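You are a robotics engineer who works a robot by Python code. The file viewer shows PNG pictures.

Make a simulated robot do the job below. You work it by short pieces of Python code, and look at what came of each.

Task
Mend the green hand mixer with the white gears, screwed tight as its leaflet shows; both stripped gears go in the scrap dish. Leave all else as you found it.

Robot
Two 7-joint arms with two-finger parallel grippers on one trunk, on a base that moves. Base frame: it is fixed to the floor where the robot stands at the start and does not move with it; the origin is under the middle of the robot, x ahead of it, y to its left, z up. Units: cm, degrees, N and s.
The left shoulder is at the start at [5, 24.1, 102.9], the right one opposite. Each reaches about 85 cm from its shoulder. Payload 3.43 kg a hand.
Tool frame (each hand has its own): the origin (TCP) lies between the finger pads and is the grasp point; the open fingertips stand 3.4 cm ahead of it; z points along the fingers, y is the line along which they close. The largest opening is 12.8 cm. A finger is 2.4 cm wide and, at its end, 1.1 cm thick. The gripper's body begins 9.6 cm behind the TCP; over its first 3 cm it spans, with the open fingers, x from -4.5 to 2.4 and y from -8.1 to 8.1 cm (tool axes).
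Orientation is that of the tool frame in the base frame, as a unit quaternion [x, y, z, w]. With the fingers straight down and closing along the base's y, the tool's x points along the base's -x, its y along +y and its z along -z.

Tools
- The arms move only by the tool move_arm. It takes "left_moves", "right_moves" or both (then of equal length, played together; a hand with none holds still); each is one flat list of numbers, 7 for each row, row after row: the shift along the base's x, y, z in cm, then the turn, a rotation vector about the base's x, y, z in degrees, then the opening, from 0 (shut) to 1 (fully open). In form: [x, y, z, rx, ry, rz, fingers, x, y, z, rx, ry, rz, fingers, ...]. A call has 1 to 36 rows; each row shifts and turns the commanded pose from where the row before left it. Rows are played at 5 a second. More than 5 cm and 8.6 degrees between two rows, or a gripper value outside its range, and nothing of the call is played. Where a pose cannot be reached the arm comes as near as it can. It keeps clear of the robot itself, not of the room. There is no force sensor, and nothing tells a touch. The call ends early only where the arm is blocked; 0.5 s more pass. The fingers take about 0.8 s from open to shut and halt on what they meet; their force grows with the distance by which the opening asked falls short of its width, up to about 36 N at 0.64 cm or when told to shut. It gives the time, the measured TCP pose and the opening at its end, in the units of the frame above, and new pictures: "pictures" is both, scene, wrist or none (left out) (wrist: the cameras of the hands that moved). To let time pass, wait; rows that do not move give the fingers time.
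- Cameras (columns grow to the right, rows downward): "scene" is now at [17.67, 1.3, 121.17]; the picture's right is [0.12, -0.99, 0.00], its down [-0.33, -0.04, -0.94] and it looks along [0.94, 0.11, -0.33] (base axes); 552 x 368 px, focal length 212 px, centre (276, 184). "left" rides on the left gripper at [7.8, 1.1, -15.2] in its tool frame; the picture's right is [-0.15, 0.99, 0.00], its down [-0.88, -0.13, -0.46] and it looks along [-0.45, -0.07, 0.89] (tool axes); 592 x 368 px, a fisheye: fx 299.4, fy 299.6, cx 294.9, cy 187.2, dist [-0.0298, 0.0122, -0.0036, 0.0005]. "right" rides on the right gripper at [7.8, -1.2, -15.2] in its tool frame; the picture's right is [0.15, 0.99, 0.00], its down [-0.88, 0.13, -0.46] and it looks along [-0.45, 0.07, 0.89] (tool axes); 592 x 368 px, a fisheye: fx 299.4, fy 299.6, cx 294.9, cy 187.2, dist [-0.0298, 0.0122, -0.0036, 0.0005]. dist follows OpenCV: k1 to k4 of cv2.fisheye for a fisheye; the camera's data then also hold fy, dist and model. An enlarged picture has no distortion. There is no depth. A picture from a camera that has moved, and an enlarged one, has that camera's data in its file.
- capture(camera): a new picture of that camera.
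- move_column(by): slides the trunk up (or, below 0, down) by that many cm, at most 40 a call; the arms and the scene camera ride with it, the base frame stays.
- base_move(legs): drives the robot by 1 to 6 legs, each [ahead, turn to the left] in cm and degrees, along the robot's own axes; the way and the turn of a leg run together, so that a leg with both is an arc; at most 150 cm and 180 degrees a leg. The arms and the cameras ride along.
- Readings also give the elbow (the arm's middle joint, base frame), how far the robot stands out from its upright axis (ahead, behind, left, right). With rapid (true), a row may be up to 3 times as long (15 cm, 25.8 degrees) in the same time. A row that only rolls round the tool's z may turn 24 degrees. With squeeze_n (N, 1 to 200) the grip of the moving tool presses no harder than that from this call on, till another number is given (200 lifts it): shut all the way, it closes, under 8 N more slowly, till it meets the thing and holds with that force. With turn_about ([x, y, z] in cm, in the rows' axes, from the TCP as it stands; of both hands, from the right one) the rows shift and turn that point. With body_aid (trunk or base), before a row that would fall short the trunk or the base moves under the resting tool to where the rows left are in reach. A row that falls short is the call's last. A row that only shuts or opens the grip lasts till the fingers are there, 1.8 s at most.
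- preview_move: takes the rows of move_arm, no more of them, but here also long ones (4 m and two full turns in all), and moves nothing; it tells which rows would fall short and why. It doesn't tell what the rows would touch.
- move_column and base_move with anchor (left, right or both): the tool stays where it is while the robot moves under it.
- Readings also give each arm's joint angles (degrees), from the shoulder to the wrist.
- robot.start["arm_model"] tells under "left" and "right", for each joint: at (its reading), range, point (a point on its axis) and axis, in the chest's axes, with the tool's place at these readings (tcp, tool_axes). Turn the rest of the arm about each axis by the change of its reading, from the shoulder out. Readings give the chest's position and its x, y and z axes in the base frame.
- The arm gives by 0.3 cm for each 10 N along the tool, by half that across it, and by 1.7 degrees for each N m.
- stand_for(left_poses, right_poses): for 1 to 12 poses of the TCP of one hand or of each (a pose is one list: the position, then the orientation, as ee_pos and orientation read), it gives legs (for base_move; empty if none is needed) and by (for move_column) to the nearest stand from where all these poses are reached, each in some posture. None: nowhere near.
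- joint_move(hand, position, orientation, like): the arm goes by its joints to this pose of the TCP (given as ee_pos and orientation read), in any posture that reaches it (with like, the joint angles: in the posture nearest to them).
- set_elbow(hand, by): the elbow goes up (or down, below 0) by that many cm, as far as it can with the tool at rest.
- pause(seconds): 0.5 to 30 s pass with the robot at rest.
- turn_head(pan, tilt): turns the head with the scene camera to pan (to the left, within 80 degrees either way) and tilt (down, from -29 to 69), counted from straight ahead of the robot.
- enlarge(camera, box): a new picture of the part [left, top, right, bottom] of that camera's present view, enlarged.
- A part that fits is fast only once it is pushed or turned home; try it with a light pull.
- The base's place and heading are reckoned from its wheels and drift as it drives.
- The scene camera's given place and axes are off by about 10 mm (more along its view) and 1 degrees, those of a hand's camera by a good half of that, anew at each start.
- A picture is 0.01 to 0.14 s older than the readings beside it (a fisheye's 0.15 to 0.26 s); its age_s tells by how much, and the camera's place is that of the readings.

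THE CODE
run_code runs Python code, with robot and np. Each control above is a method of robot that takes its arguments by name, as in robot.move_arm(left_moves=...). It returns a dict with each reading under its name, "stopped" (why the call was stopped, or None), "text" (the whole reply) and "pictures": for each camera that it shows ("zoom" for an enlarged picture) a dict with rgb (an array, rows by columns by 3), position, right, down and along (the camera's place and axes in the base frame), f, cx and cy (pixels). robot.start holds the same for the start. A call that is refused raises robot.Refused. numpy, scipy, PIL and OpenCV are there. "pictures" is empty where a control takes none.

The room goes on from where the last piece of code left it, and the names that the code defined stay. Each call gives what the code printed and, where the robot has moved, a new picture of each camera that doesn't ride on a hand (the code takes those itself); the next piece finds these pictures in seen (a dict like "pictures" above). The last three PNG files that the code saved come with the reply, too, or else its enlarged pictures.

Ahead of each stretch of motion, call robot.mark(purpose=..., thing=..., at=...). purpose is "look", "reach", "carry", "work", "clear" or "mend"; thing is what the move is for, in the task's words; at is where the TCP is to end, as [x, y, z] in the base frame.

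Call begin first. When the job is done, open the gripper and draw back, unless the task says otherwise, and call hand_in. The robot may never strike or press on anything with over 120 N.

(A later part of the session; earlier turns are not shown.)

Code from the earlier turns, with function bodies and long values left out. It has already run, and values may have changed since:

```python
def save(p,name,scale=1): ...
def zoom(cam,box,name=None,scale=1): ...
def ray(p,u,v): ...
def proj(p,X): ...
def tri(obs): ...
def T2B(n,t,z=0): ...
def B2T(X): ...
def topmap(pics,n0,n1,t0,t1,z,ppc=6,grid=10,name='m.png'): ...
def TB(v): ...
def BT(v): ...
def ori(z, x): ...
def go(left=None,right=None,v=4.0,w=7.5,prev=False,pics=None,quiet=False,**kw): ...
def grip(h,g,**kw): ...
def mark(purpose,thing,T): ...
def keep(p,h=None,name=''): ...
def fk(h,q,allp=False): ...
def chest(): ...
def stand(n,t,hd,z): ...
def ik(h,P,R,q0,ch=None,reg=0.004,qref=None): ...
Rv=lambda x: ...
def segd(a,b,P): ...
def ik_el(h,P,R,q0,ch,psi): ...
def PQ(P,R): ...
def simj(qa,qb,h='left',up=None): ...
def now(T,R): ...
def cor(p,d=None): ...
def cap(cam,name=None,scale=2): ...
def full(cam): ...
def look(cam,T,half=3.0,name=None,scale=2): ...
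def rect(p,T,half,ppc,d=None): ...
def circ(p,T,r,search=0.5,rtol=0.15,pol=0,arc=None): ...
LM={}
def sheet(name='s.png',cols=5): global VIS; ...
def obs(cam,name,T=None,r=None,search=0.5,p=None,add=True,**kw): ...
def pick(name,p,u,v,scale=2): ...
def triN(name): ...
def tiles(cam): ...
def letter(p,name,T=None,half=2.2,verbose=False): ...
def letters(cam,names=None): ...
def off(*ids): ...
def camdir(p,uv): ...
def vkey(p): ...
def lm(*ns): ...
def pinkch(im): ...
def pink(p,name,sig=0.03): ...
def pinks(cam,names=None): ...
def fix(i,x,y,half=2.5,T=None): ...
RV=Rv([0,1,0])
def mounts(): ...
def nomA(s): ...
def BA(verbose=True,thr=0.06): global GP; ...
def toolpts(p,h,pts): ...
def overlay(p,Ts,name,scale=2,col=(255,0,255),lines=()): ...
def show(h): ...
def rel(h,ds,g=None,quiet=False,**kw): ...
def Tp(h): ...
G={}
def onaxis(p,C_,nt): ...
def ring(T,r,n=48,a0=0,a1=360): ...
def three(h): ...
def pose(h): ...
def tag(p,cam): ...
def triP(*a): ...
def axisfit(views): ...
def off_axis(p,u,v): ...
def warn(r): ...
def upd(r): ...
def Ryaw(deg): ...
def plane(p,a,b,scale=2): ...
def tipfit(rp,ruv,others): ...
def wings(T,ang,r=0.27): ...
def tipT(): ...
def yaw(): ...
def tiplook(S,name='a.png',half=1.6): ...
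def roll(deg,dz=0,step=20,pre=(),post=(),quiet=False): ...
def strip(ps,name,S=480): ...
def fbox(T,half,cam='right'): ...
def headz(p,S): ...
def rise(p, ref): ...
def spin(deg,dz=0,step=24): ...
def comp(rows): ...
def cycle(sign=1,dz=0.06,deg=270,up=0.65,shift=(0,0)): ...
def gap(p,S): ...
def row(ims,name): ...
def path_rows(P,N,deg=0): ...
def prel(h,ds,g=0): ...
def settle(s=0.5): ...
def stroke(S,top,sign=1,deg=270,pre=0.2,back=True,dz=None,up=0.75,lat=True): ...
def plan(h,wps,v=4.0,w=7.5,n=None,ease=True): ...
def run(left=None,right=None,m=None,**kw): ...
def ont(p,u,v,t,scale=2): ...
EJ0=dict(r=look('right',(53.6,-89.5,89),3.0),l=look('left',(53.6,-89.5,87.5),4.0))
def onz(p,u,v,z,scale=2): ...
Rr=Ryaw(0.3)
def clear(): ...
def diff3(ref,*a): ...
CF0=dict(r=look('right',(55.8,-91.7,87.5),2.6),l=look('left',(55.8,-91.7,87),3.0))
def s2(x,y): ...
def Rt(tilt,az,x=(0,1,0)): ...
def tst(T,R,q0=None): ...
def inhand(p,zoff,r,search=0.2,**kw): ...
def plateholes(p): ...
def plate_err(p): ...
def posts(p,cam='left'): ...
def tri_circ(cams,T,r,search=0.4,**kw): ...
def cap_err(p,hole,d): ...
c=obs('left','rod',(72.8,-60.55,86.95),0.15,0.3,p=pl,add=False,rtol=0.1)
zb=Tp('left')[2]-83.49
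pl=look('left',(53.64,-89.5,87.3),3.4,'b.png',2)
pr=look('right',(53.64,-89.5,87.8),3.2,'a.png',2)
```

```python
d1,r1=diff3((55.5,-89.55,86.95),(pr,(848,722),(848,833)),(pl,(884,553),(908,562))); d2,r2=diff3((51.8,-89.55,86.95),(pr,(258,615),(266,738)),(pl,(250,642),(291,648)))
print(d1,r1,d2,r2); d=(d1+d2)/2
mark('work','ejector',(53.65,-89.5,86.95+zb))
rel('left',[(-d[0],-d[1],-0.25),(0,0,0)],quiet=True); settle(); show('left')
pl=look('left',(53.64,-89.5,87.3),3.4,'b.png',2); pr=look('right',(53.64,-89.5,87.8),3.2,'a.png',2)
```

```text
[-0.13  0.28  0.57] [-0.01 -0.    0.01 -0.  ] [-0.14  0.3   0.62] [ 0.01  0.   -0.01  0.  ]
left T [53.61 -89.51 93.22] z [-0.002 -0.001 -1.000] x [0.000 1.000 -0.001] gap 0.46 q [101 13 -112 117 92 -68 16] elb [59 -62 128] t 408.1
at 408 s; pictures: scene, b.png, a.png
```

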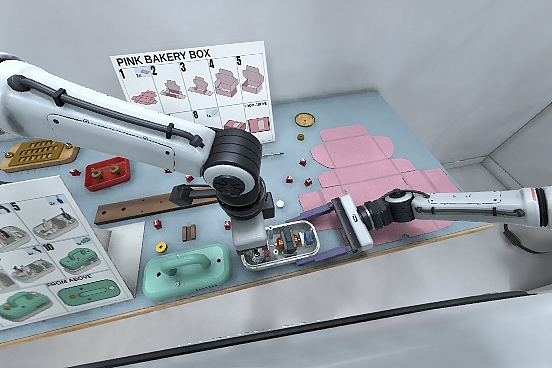

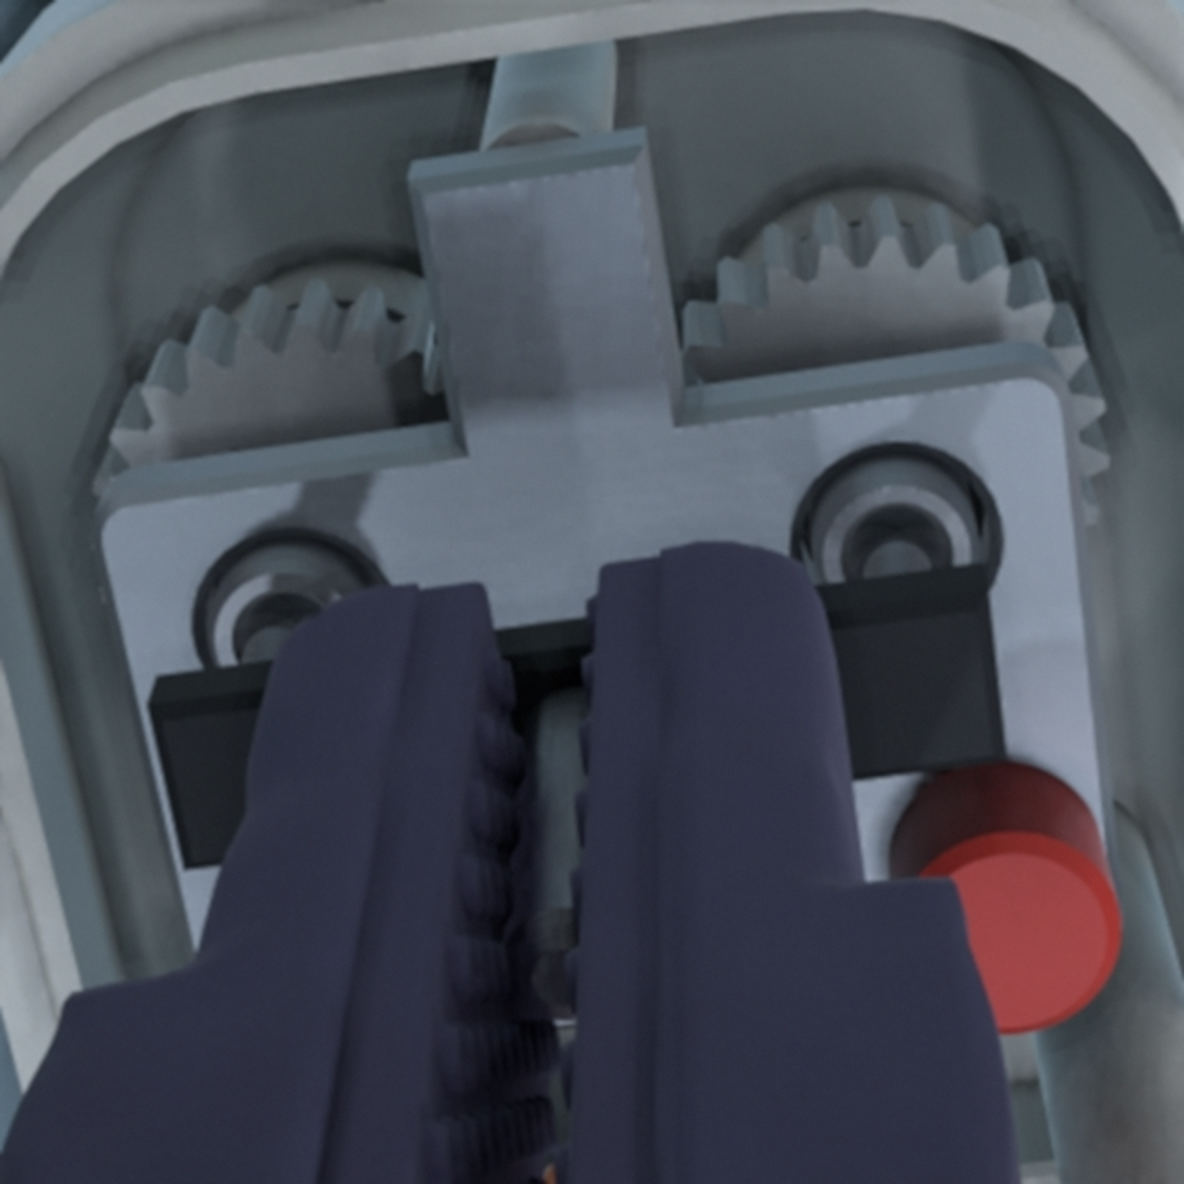

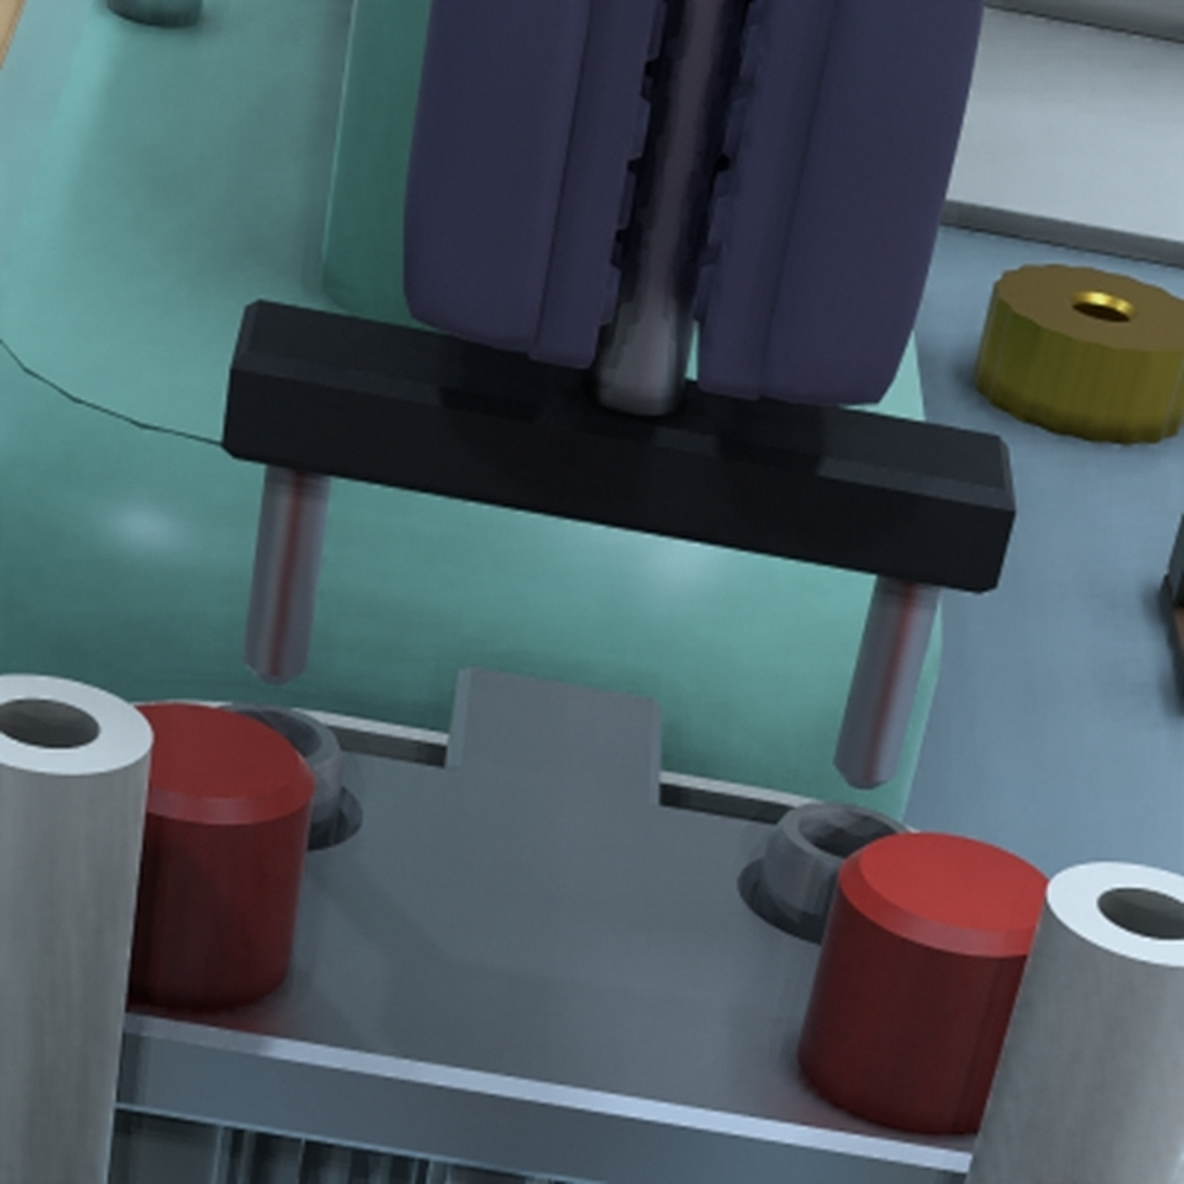

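```python
dz=86.95+zb-Tp('left')[2]
rel('left',[(0,-0.05,-0.15),(0,0,-0.3),(0,0,-0.4)]+[(0,0,(dz+0.85)/2)]*2,quiet=True); settle(); show('left')
pr=look('right',(53.6,-89.5,89),3.0,'a.png',2); save(EJ0['r'],'b.png',2)
```

```text
left T [53.68 -89.84 91.57] z [-0.002 -0.001 -1.000] x [0.001 1.000 -0.001] gap 0.46 q [100 12 -114 116 89 -66 16] elb [59 -63 127] t 410.6
at 411 s; pictures: scene, a.png, b.png
```

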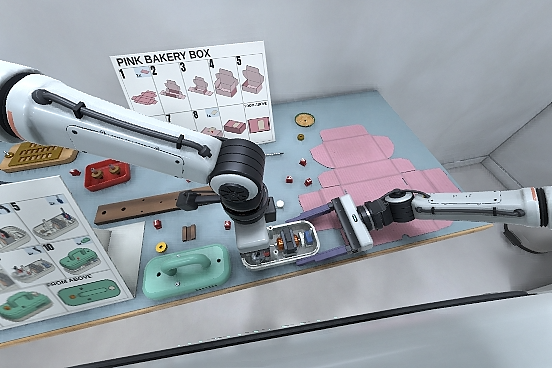

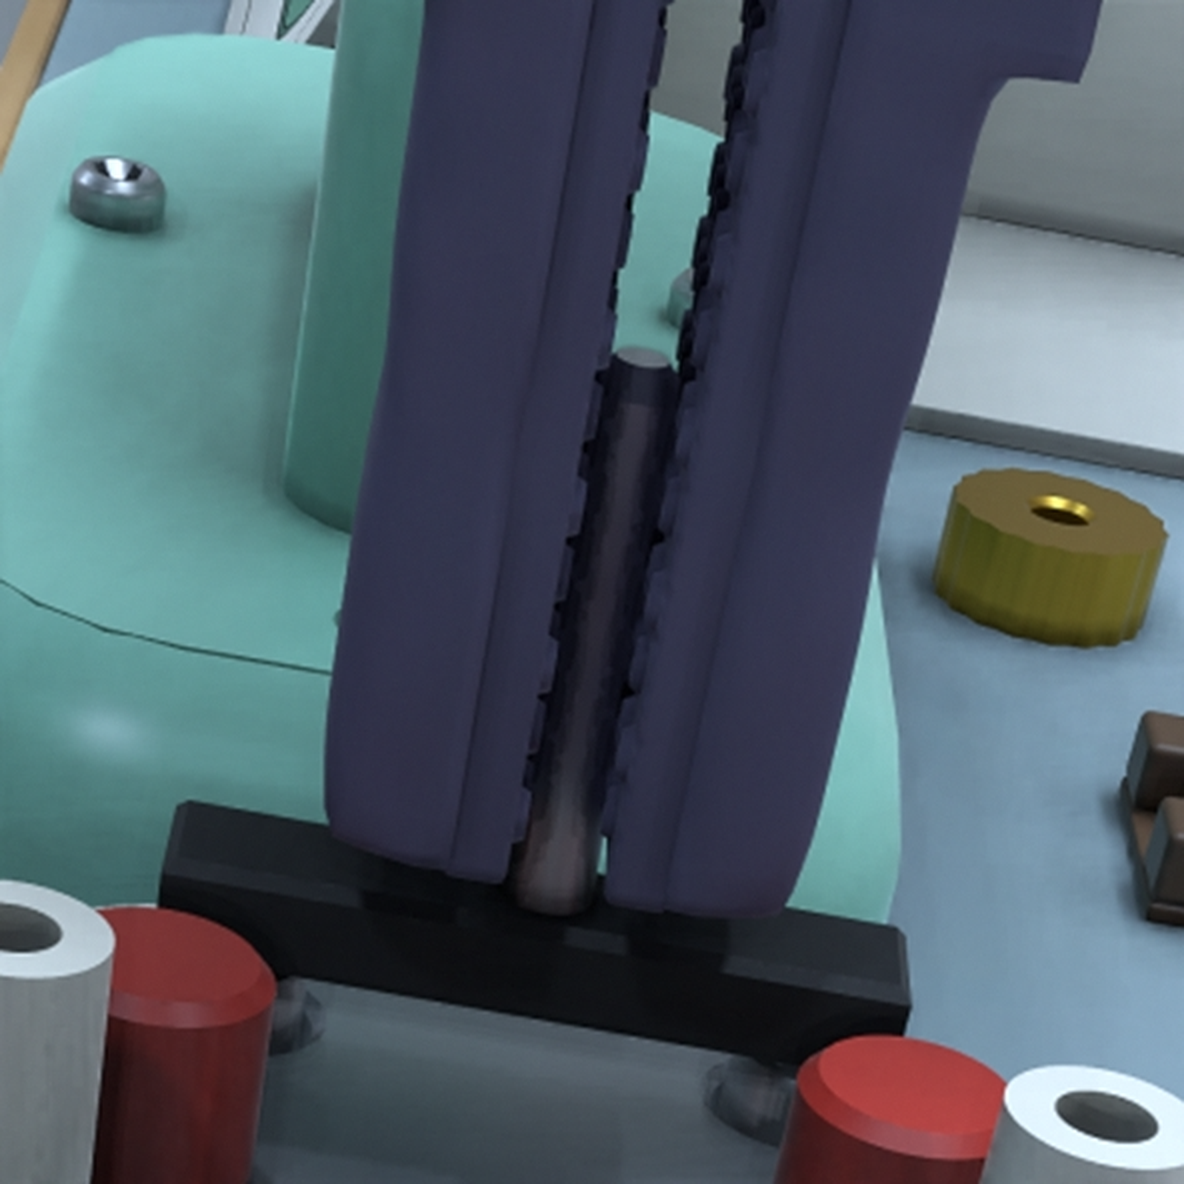

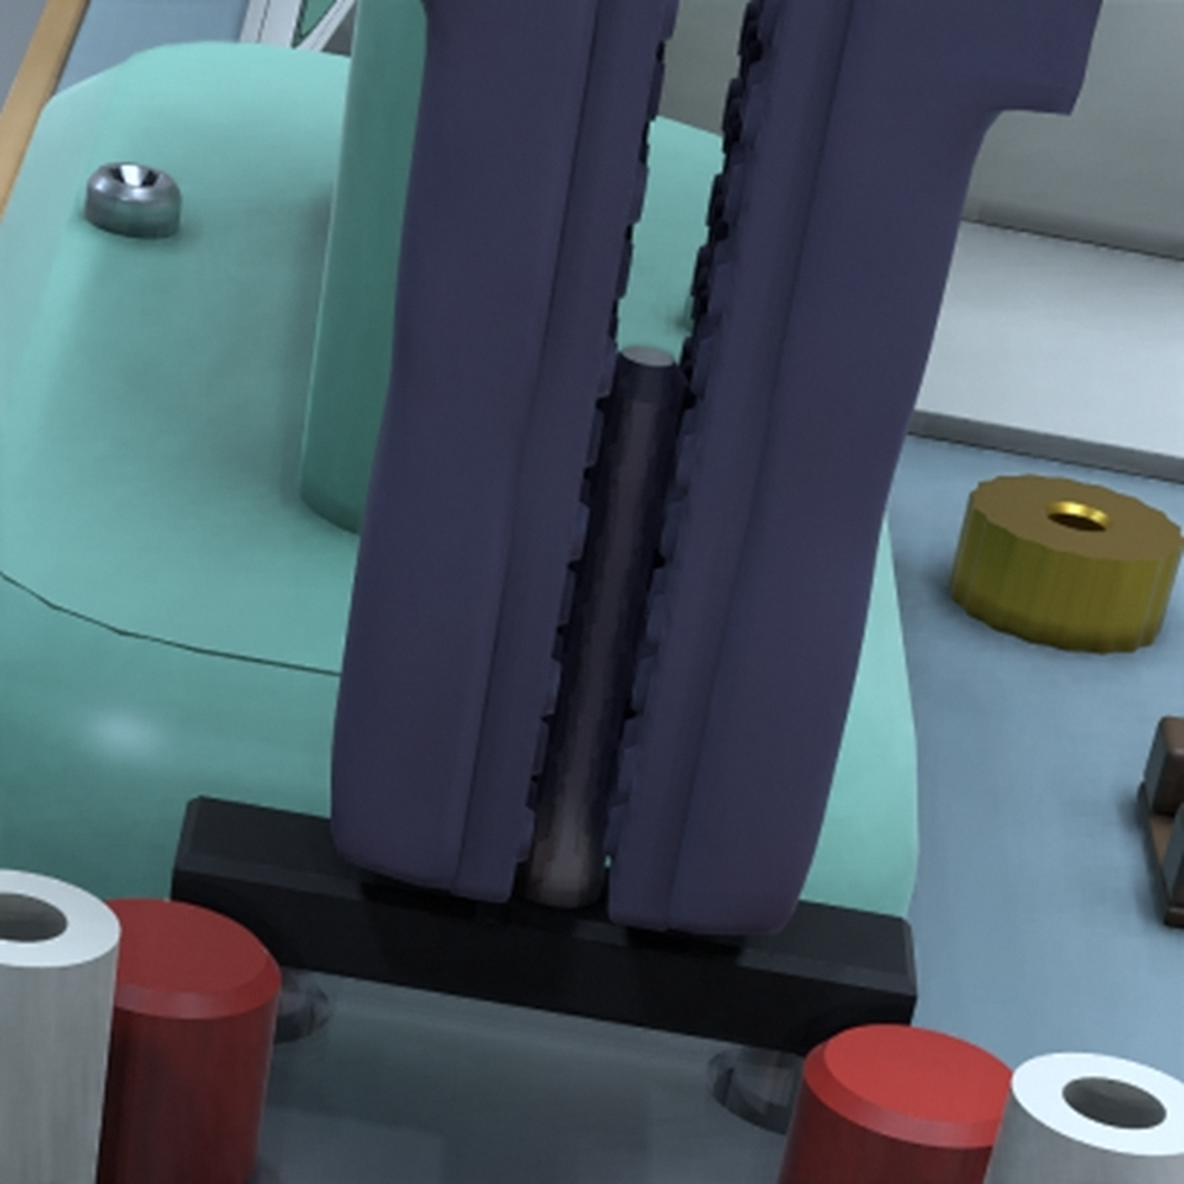

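```python
pl=look('left',(53.64,-89.5,87.3),3.4,'b.png',2); save(EJ0['l'],'a.png',2); show('right')
VIS=[]; print(posts(look('scene',(53.6,-93.7,88.7),4),'scene'))
```

```text
right T [53.66 -101.77 84.60] z [-0.003 0.940 -0.340] x [-0.002 0.340 0.941] gap 9.17 q [56 59 -106 99 -12 40 -129] elb [38 -140 112] t 410.6
181 scene post [ 50.82 -93.83  88.69] r 0.278 s 6.12
181 scene post [ 56.63 -93.83  88.69] r 0.276 s 6.49
[[ 50.82 -93.83  88.69]
 [ 56.63 -93.83  88.69]]
at 411 s; pictures: b.png, a.png
```

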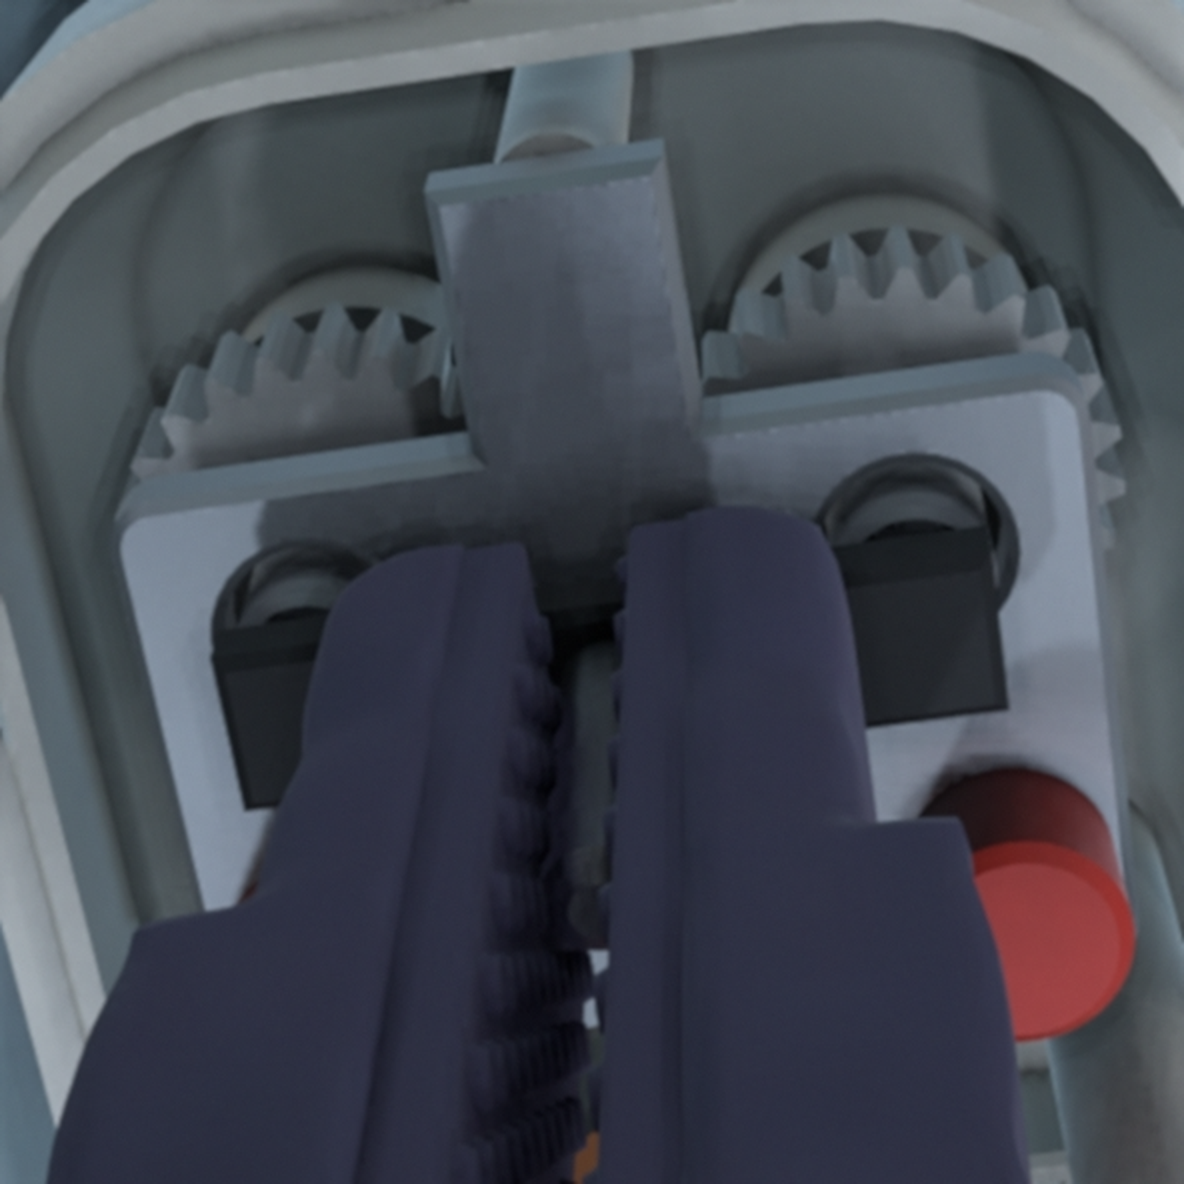

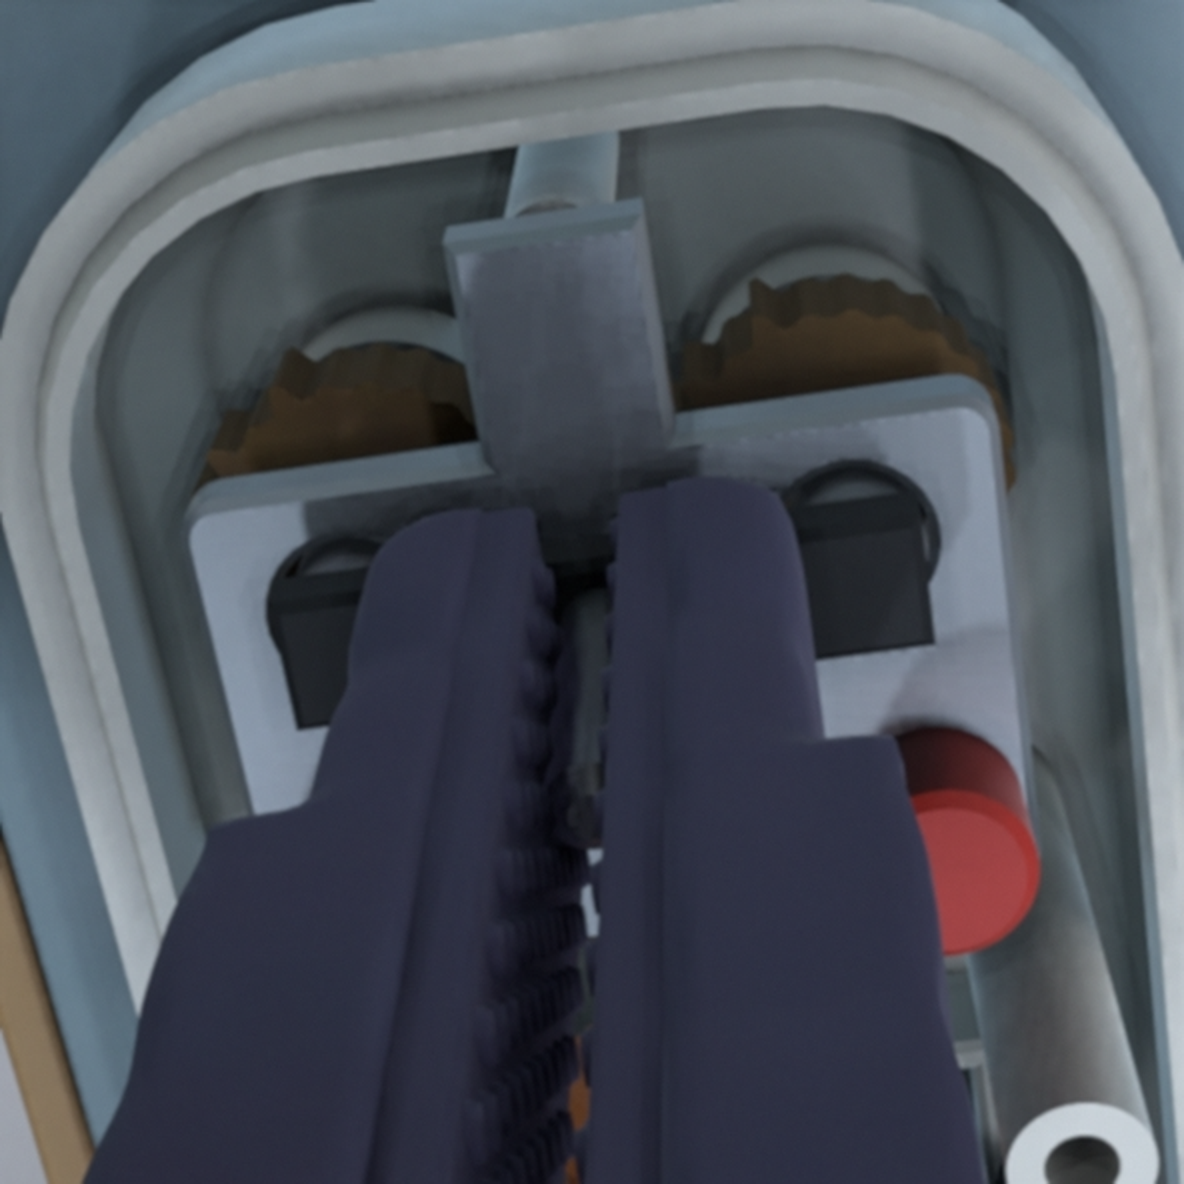

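```python
rel('left',[(-0.02,0.2,0),(0,0,0)],quiet=True)
mark('clear','ejector',(53.65,-89.6,95))
grip('left',0.17); show('left')
pl=look('left',(53.64,-89.5,87.3),3.4,'b.png',2)
VIS=[]
print('rod',obs('left','rod',(53.64,-89.55,90.4),0.15,0.3,add=False,rtol=0.1))
print('switch hole',tri_circ(['left','right','scene'],(52.9,-81.0,85.7),0.455,0.6,rtol=0.05,pol=1))
print('rod hole',tri_circ(['scene'],(52.75,-67.7,85.7),0.455,0.6,rtol=0.05,pol=1))
sheet('c.png'); ps=look('scene',(52.8,-74.3,86),9,'a.png',2)
print({k:v for k,v in LM.items()})
```

```text
left gap 2.14 None
left T [53.69 -89.61 91.58] z [-0.002 -0.001 -1.000] x [0.000 1.000 -0.001] gap 2.14 q [100 12 -114 116 89 -66 16] elb [60 -63 127] t 412.1
181 left rod [ 53.58 -89.73  90.4 ] r 0.153 s 4.2
rod [ 53.58 -89.73  90.4 ]
181 left c [ 52.53 -80.81  85.7 ] r 0.437 s 5.57
181 right c [ 52.58 -80.95  85.7 ] r 0.443 s 2.33
181 scene c [ 52.6  -80.82  85.7 ] r 0.458 s 6.01
switch hole (array([ 52.57, -80.81,  85.67]), [0.04, 0.02, 0.03])
181 scene c [ 52.44 -67.57  85.7 ] r 0.461 s 6.92
rod hole None
{'or1': {'T': array([ 53.7 , -89.42,  91.16]), 'r': 0.72, 'kw': {'rtol': 0.2}, 'sd': array([0.12, 0.06, 0.39])}, 'wh1': {'T': array([  53.74, -102.67,   90.83]), 'r': 0.9, 'kw': {'rtol': 0.2}, 'sd': array([0.03, 0.04, 0.05])}, 'sn1': {'T': array([ 50.81, -93.65,  89.7 ]), 'r': 0.3, 'kw': {'rtol': 0.25}, 'sd': array([0.03, 0.03, 0.06])}, 'sf1': {'T': array([ 56.58, -93.96,  89.7 ]), 'r': 0.3, 'kw': {'rtol': 0.25}, 'sd': array([0.04, 0.1 , 0.07])}, 'h1': {'T': array([ 73.12, -81.05,  83.47]), 'r': 0.57, 'kw': {'pol': 1}, 'sd': array([0.04, 0.06, 0.07])}, 'h2': {'T': array([ 73.08, -76.03,  83.47]), 'r': 0.57, 'kw': {'pol': 1}, 'sd': array([0.04, 0.07, 0.07])}, 'A': {'T': array([ 63.48, -90.31,  84.  ]), 'letter': True, 'sd':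 array([0.03, 0.03, 0.05])}, 'Y': {'T': array([ 62.32, -83.08,  84.  ]), 'letter': True, 'sd': array([0.04, 0.04, 0.06])}, 'K': {'T': array([ 70.34, -93.5 ,  84.  ]), 'letter': True, 'sd': array([0.04, 0.04, 0.05])}, 'C': {'T': array([ 78.06, -91.76,  84.  ]), 'letter': True, 'sd': array([0.06, 0.05, 0.06])}, 'P': {'T': array([  73.15, -103.  ,   84.  ]), 'letter': True, 'sd': array([0.05, 0.03, 0.05])}, 'L': {'T': array([  70.94, -108.5 ,   84.01]), 'letter': True, 'sd': array([0.05, 0.03, 0.05])}, 'A2': {'T': array([  79.26, -109.02,   84.  ]), 'letter': True, 'sd': array([0.07, 0.04, 0.06])}, 'E2': {'T': array([ 81.22, -78.35,  84.  ]), 'letter': True, 'sd': array([0.06, 0.07, 0.06])}, 'S': {'T': array([ 80.6, -72.9,  84. ]), 'letter': True}, 'E': {'T': array([ 85.34, -66.32,  84.  ]), 'letter': True, 'sd': array([0.09, 0.12, 0.06])}, 'I': {'T': array([ 66.6 , -64.79,  84.  ]), 'letter': True, 'sd': array([0.05, 0.09, 0.06])}, 'p1': {'T': array([  55.83, -104.43,   82.18]), 'sd': array([0.04, 0.05, 0.07])}, 'p2': {'T': array([  67.4, -104.2,   82. ])}, 'p3': {'T': array([  55.19, -111.37,   82.16]), 'sd': array([0.04, 0.05, 0.07])}, 'p4': {'T': array([  72.9 , -112.19,   82.17]), 'sd': array([0.08, 0.05, 0.07])}, 'p5': {'T': array([  84.6 , -113.33,   82.16]), 'sd': array([0.09, 0.05, 0.07])}, 'p6': {'T': array([  50.59, -112.33,   82.18]), 'sd': array([0.04, 0.05, 0.07])}, 'or2': {'T': array([ 53.61, -89.28,  91.42]), 'r': 0.72, 'kw': {'rtol': 0.2}, 'sd': array([0.36, 1.54, 4.74])}, 'wh2': {'T': array([  53.6 , -102.69,   90.68]), 'r': 0.9, 'kw': {'rtol': 0.2}, 'sd': array([0.03, 0.04, 0.05])}, 'sn2': {'T': array([ 50.68, -93.65,  89.48]), 'r': 0.3, 'kw': {'rtol': 0.25}, 'sd': array([0.03, 0.04, 0.08])}, 'sf2': {'T': array([ 56.49, -93.6 ,  89.48]), 'r': 0.3, 'kw': {'rtol':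 0.25}, 'sd': array([0.06, 0.21, 0.09])}, 'or3': {'T': array([ 53.65, -89.28,  91.36]), 'r': 0.72, 'kw': {'rtol': 0.2}, 'sd': array([0.06, 0.21, 0.58])}, 'wh3': {'T': array([  53.64, -102.71,   90.66]), 'r': 0.9, 'kw': {'rtol': 0.2}, 'sd': array([0.03, 0.04, 0.05])}, 'sn3': {'T': array([ 50.71, -93.65,  89.45]), 'r': 0.3, 'kw': {'rtol': 0.25}, 'sd': array([0.03, 0.03, 0.06])}, 'sf3': {'T': array([ 56.53, -93.65,  89.47]), 'r': 0.3, 'kw': {'rtol': 0.25}, 'sd': array([0.03, 0.03, 0.06])}, 'oh3': {'T': array([ 53.69, -89.45,  89.01]), 'r': 0.42, 'kw': {'rtol': 0.2}, 'sd': array([0.05, 0.05, 0.16])}, 'sn4': {'T': array([ 50.75, -93.65,  89.48]), 'r': 0.3, 'kw': {'rtol': 0.25}, 'sd': array([0.03, 0.03, 0.06])}, 'sf4': {'T': array([ 56.56, -93.66,  89.49]), 'r': 0.3, 'kw': {'rtol': 0.25}, 'sd': array([0.03, 0.04, 0.06])}, 'sn5': {'T': array([ 50.69, -93.75,  89.48]), 'r': 0.3, 'kw': {'rtol': 0.25}, 'sd': array([0.03, 0.03, 0.06])}, 'oh5': {'T': array([ 53.65, -89.55,  89.  ]), 'r': 0.455}, 'ws5': {'T': array([  53.62, -102.8 ,   89.  ]), 'r': 0.455}, 'oh6': {'T': array([ 53.64, -89.4 ,  96.1 ]), 'r': 0.455}, 'pn': {'T': array([ 50.74, -93.76,  88.69]), 'r': 0.5, 'kw': {'rtol': 0.1}}, 'pf': {'T': array([ 56.55, -93.72,  88.69]), 'r': 0.5, 'kw': {'rtol': 0.1}}, 'cn': {'T': array([ 51.48, -91.73,  87.96]), 'r': 0.53, 'kw': {'rtol': 0.1}}, 'cf': {'T': array([ 55.83, -91.72,  87.78]), 'r': 0.53, 'kw': {'rtol': 0.1}}, 'rod': {'T': array([ 53.7 , -89.49,  90.33]), 'r': 0.14, 'kw': {'rtol': 0.1}}, 'en': {'T': array([ 71.1 , -60.53,  83.49]), 'r': 0.3, 'kw': {'rtol': 0.3, 'pol': 1}}, 'ef': {'T': array([ 74.82, -60.51,  83.49]), 'r': 0.3, 'kw': {'rtol': 0.3, 'pol': 1}}}
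at 412 s; pictures: scene, b.png, c.png, a.png
```

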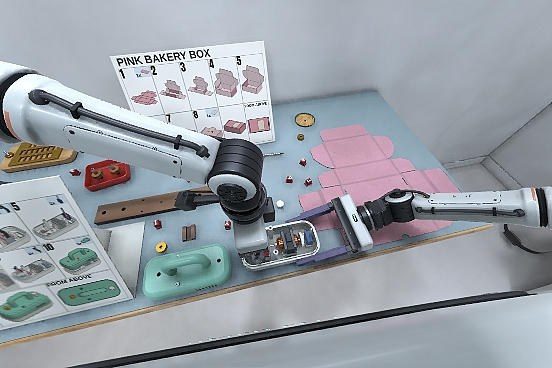

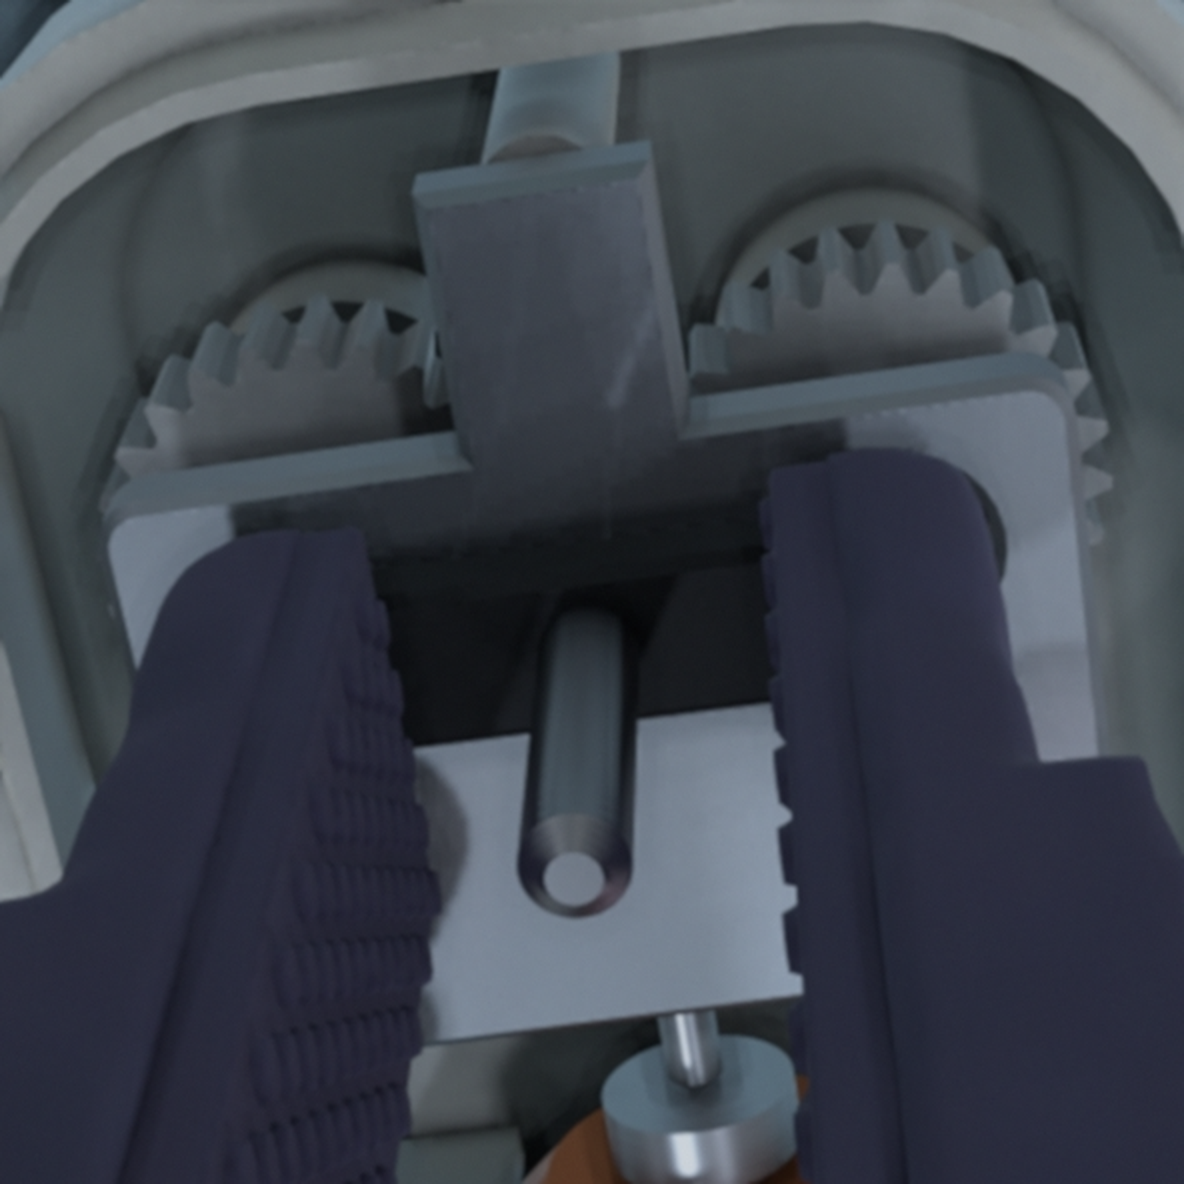

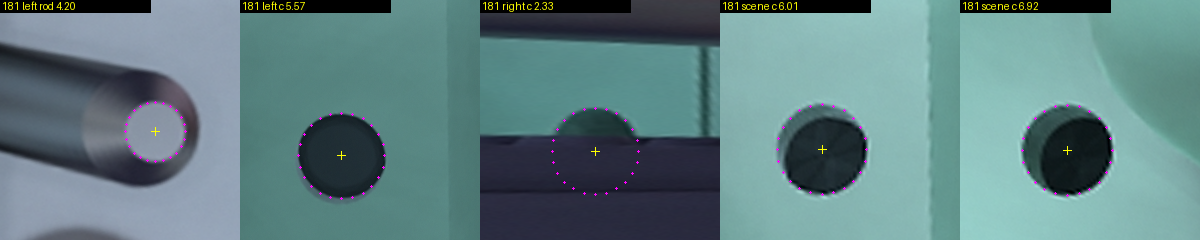

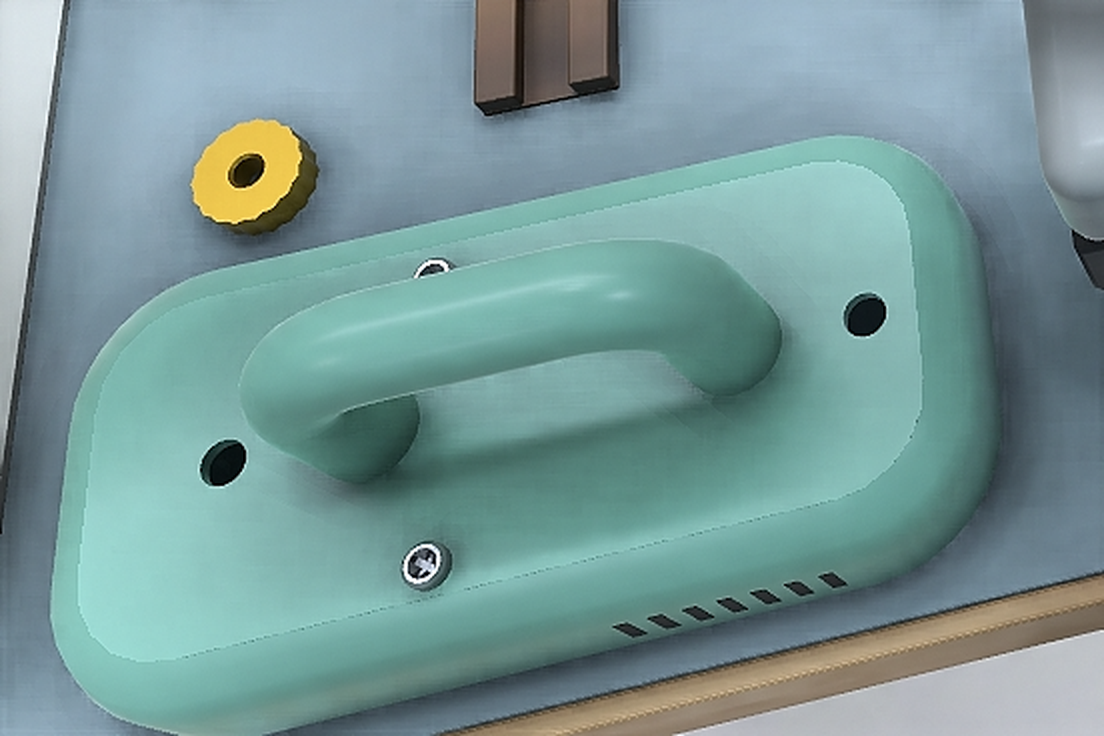

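```python
import inspect
show('left');show('right')
print(G.keys())
```

```text
left T [53.69 -89.61 91.58] z [-0.002 -0.001 -1.000] x [0.000 1.000 -0.001] gap 2.14 q [100 12 -114 116 89 -66 16] elb [60 -63 127] t 412.1
right T [53.67 -101.75 84.57] z [-0.003 0.940 -0.341] x [-0.001 0.341 0.940] gap 9.17 q [56 59 -106 99 -12 40 -129] elb [38 -140 112] t 412.1
dict_keys(['or', 'or_park', 'wh', 'wh_park', 'drv_pick', 'ho_left', 'ho_right', 'drv_lay', 'cover', 'cover_park', 'ej', 'ej_park', 'cf', 'cf_park', 'cn', 'cn_park', 'pl', 'pl_park', 'gf', 'ng2', 'gn', 'ng1'])
at 412 s; pictures: none, as the robot has not moved
```

```python
cap('scene','a.png');cap('left','b.png');cap('right','c.png')
```

```text
at 412 s; pictures: a.png, b.png, c.png
```

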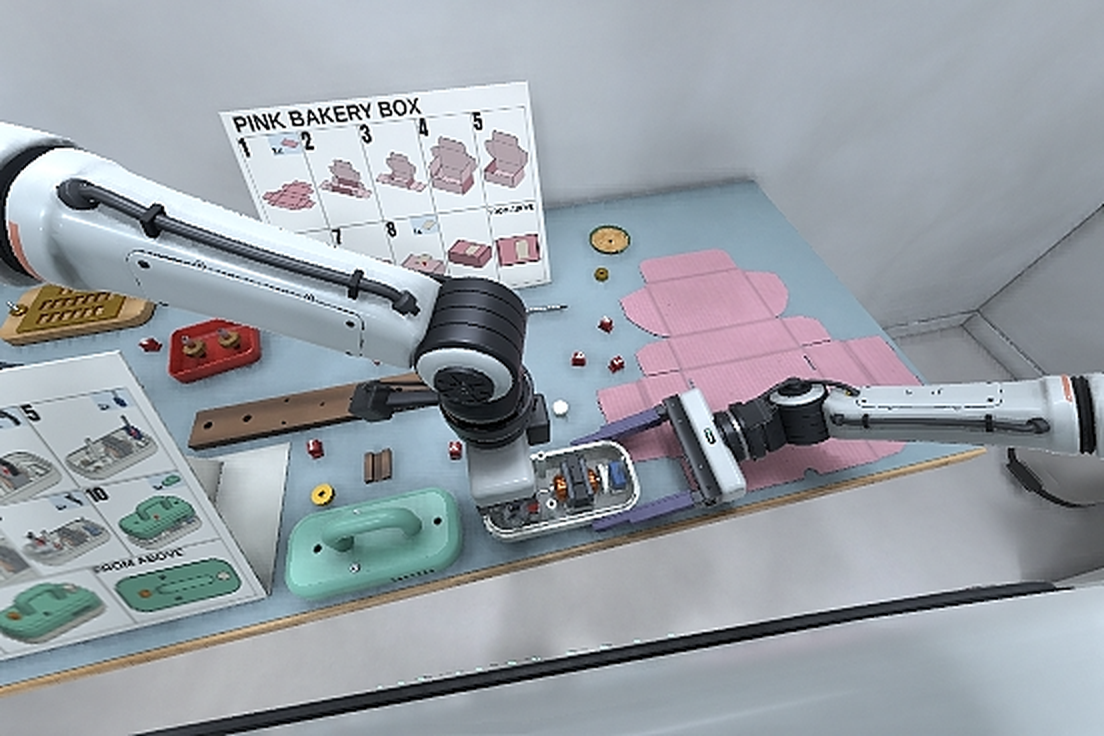

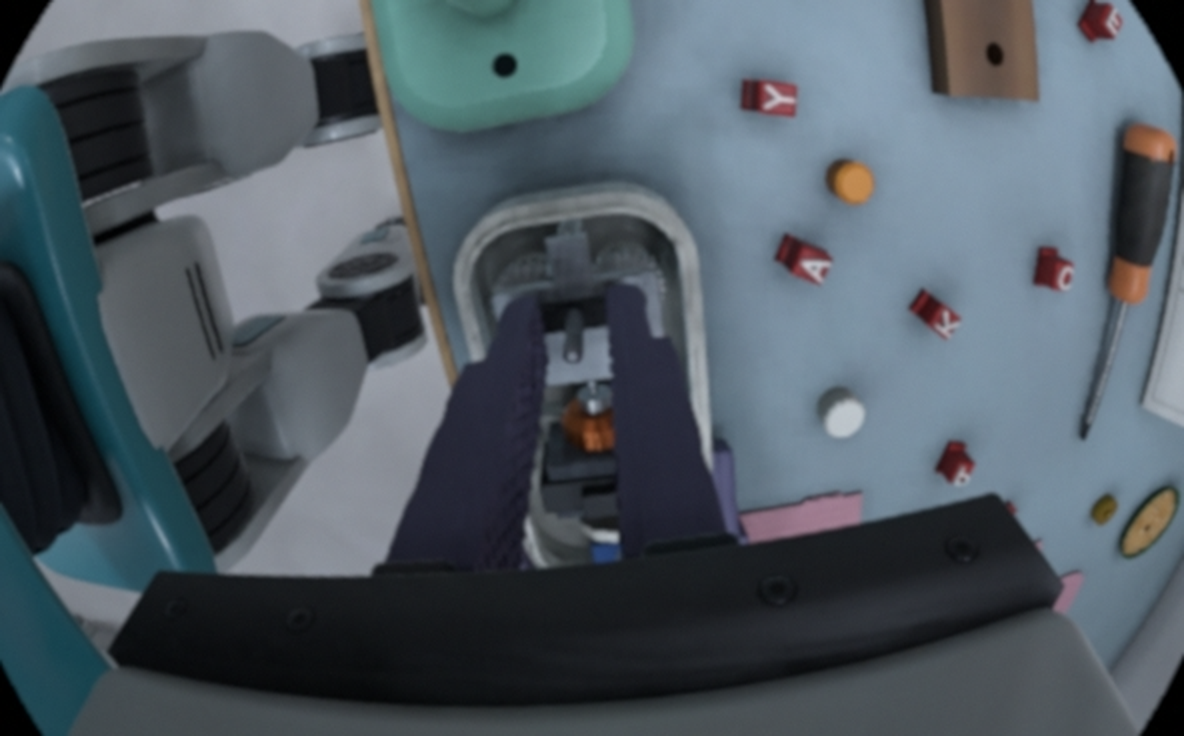

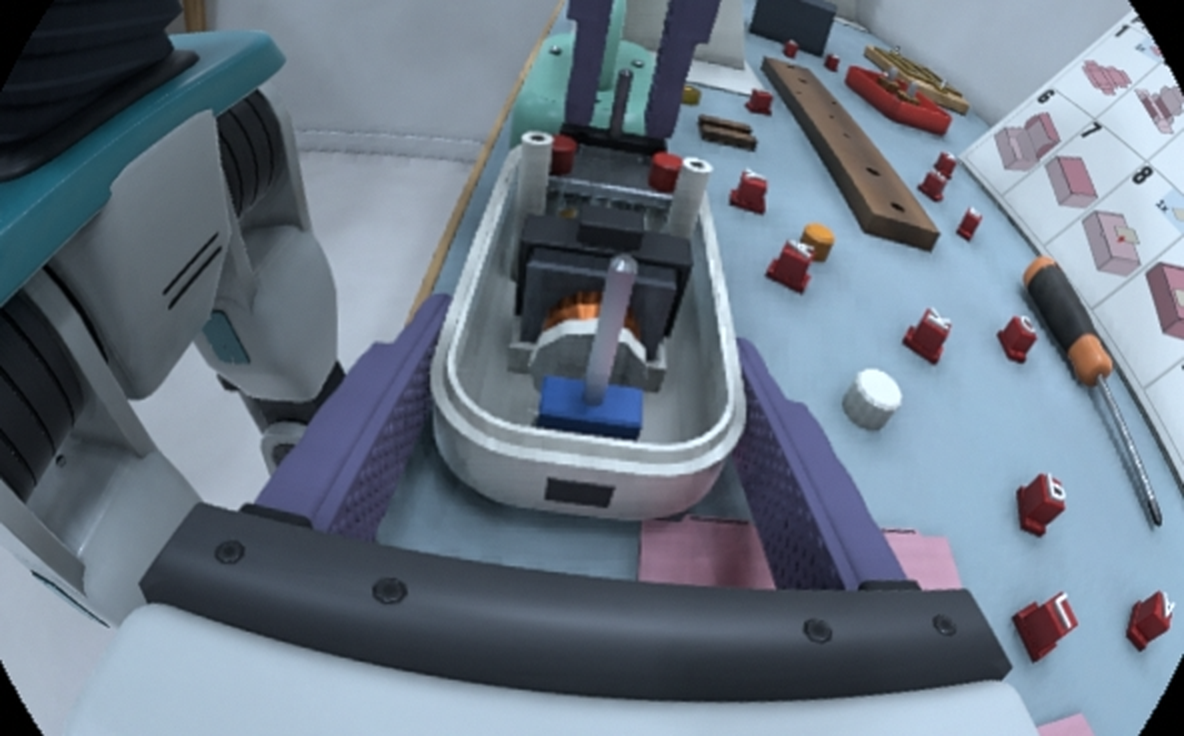

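```python
VIS=[]
print(tri_circ(['scene','left'],(52.57,-80.81,85.67),0.455,0.4))
obs('scene','x',(52.44,-67.57,85.67),0.455,0.4,add=False)
look('scene',(52.5,-74.2,87),11,'a.png',2)
sheet('c.png')
print(G['cover'],G['cover_park'])
```

```text
181 scene c [ 52.61 -80.81  85.67] r 0.459 s 5.63
181 left c [ 52.53 -80.81  85.67] r 0.437 s 5.33
(array([ 52.55, -80.83,  85.83]), [0.01, 0.01])
181 scene x [ 52.45 -67.56  85.67] r 0.461 s 6.52
(array([ 87.96, -66.27,  96.57]), Rotation.from_matrix(array([[-0.42,  0.91,  0.  ],
                            [ 0.91,  0.42,  0.01],
                            [ 0.  ,  0.01, -1.  ]]))) (array([ 78.3 , -46.66,  93.6 ]), Rotation.from_matrix(array([[-0.41,  0.91, -0.  ],
                            [ 0.91,  0.41,  0.  ],
                            [ 0.  , -0.  , -1.  ]])))
at 412 s; pictures: a.png, c.png
```

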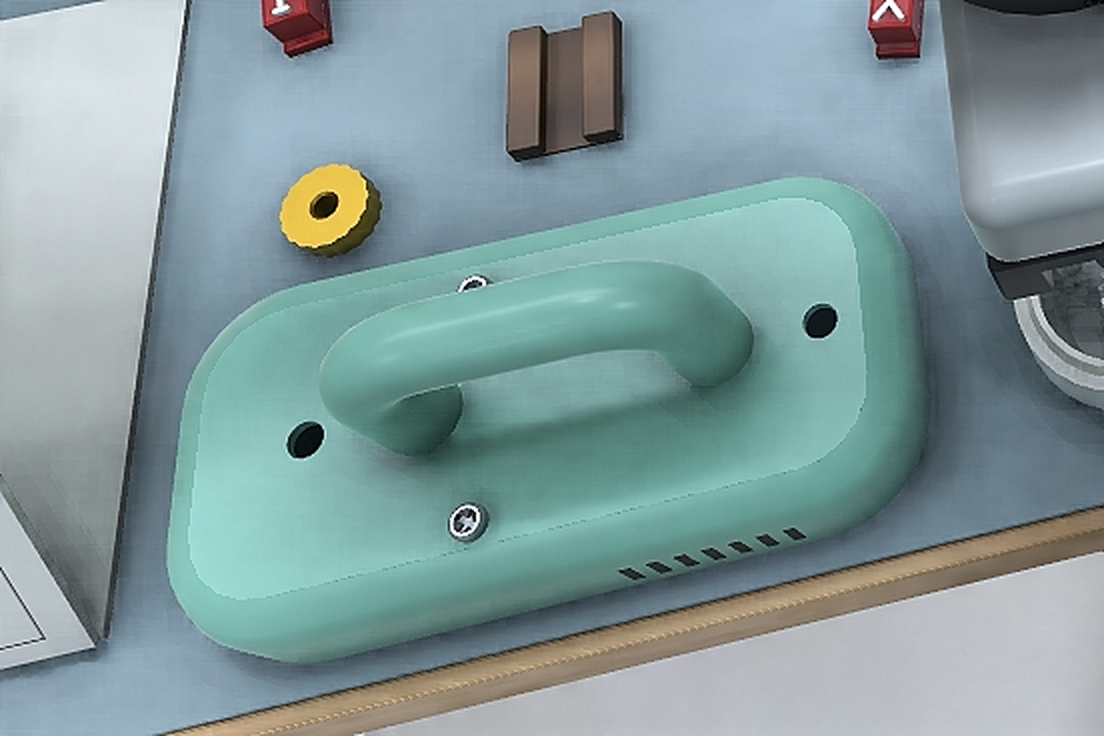

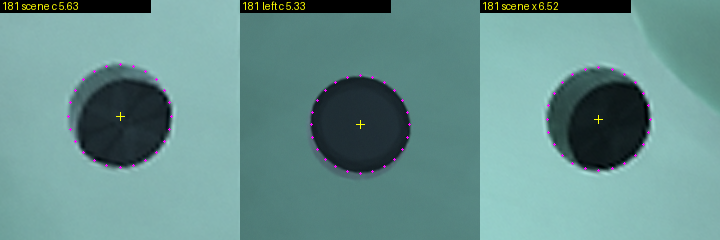

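```python
Rc=Ryaw(0.65)
wp=[(TB((53.69,-89.61,94.6)),RV,0.17,2.5),(TB((53.2,-84,96.8)),RV,0.33),(TB((52.53,-76,96.4)),Rc,0.33),(TB((52.53,-74.2,93.1)),Rc,0.33,2.0)]
run(left=wp,m=('reach','green cover',(52.53,-74.2,93.1)))
settle(); show('left'); print('clear',clear())
cap('left','a.png'); look('scene',(52.5,-74.2,88),11,'b.png',2); look('right',(52.5,-74.2,89),7,'c.png',2)
```

```text
8 rows every row is in reach
left T [52.42 -74.18 92.93] z [-0.006 0.002 -1.000] x [-0.009 1.000 0.002] gap 4.24 q [105 44 -122 137 83 -68 5] elb [53 -47 128] t 414.3
left T [52.44 -74.19 92.97] z [-0.005 0.001 -1.000] x [-0.009 1.000 0.001] gap 4.24 q [105 44 -122 137 83 -68 5] elb [53 -47 128] t 415.4
clear 15.6
at 416 s; pictures: scene, a.png, b.png, c.png
```

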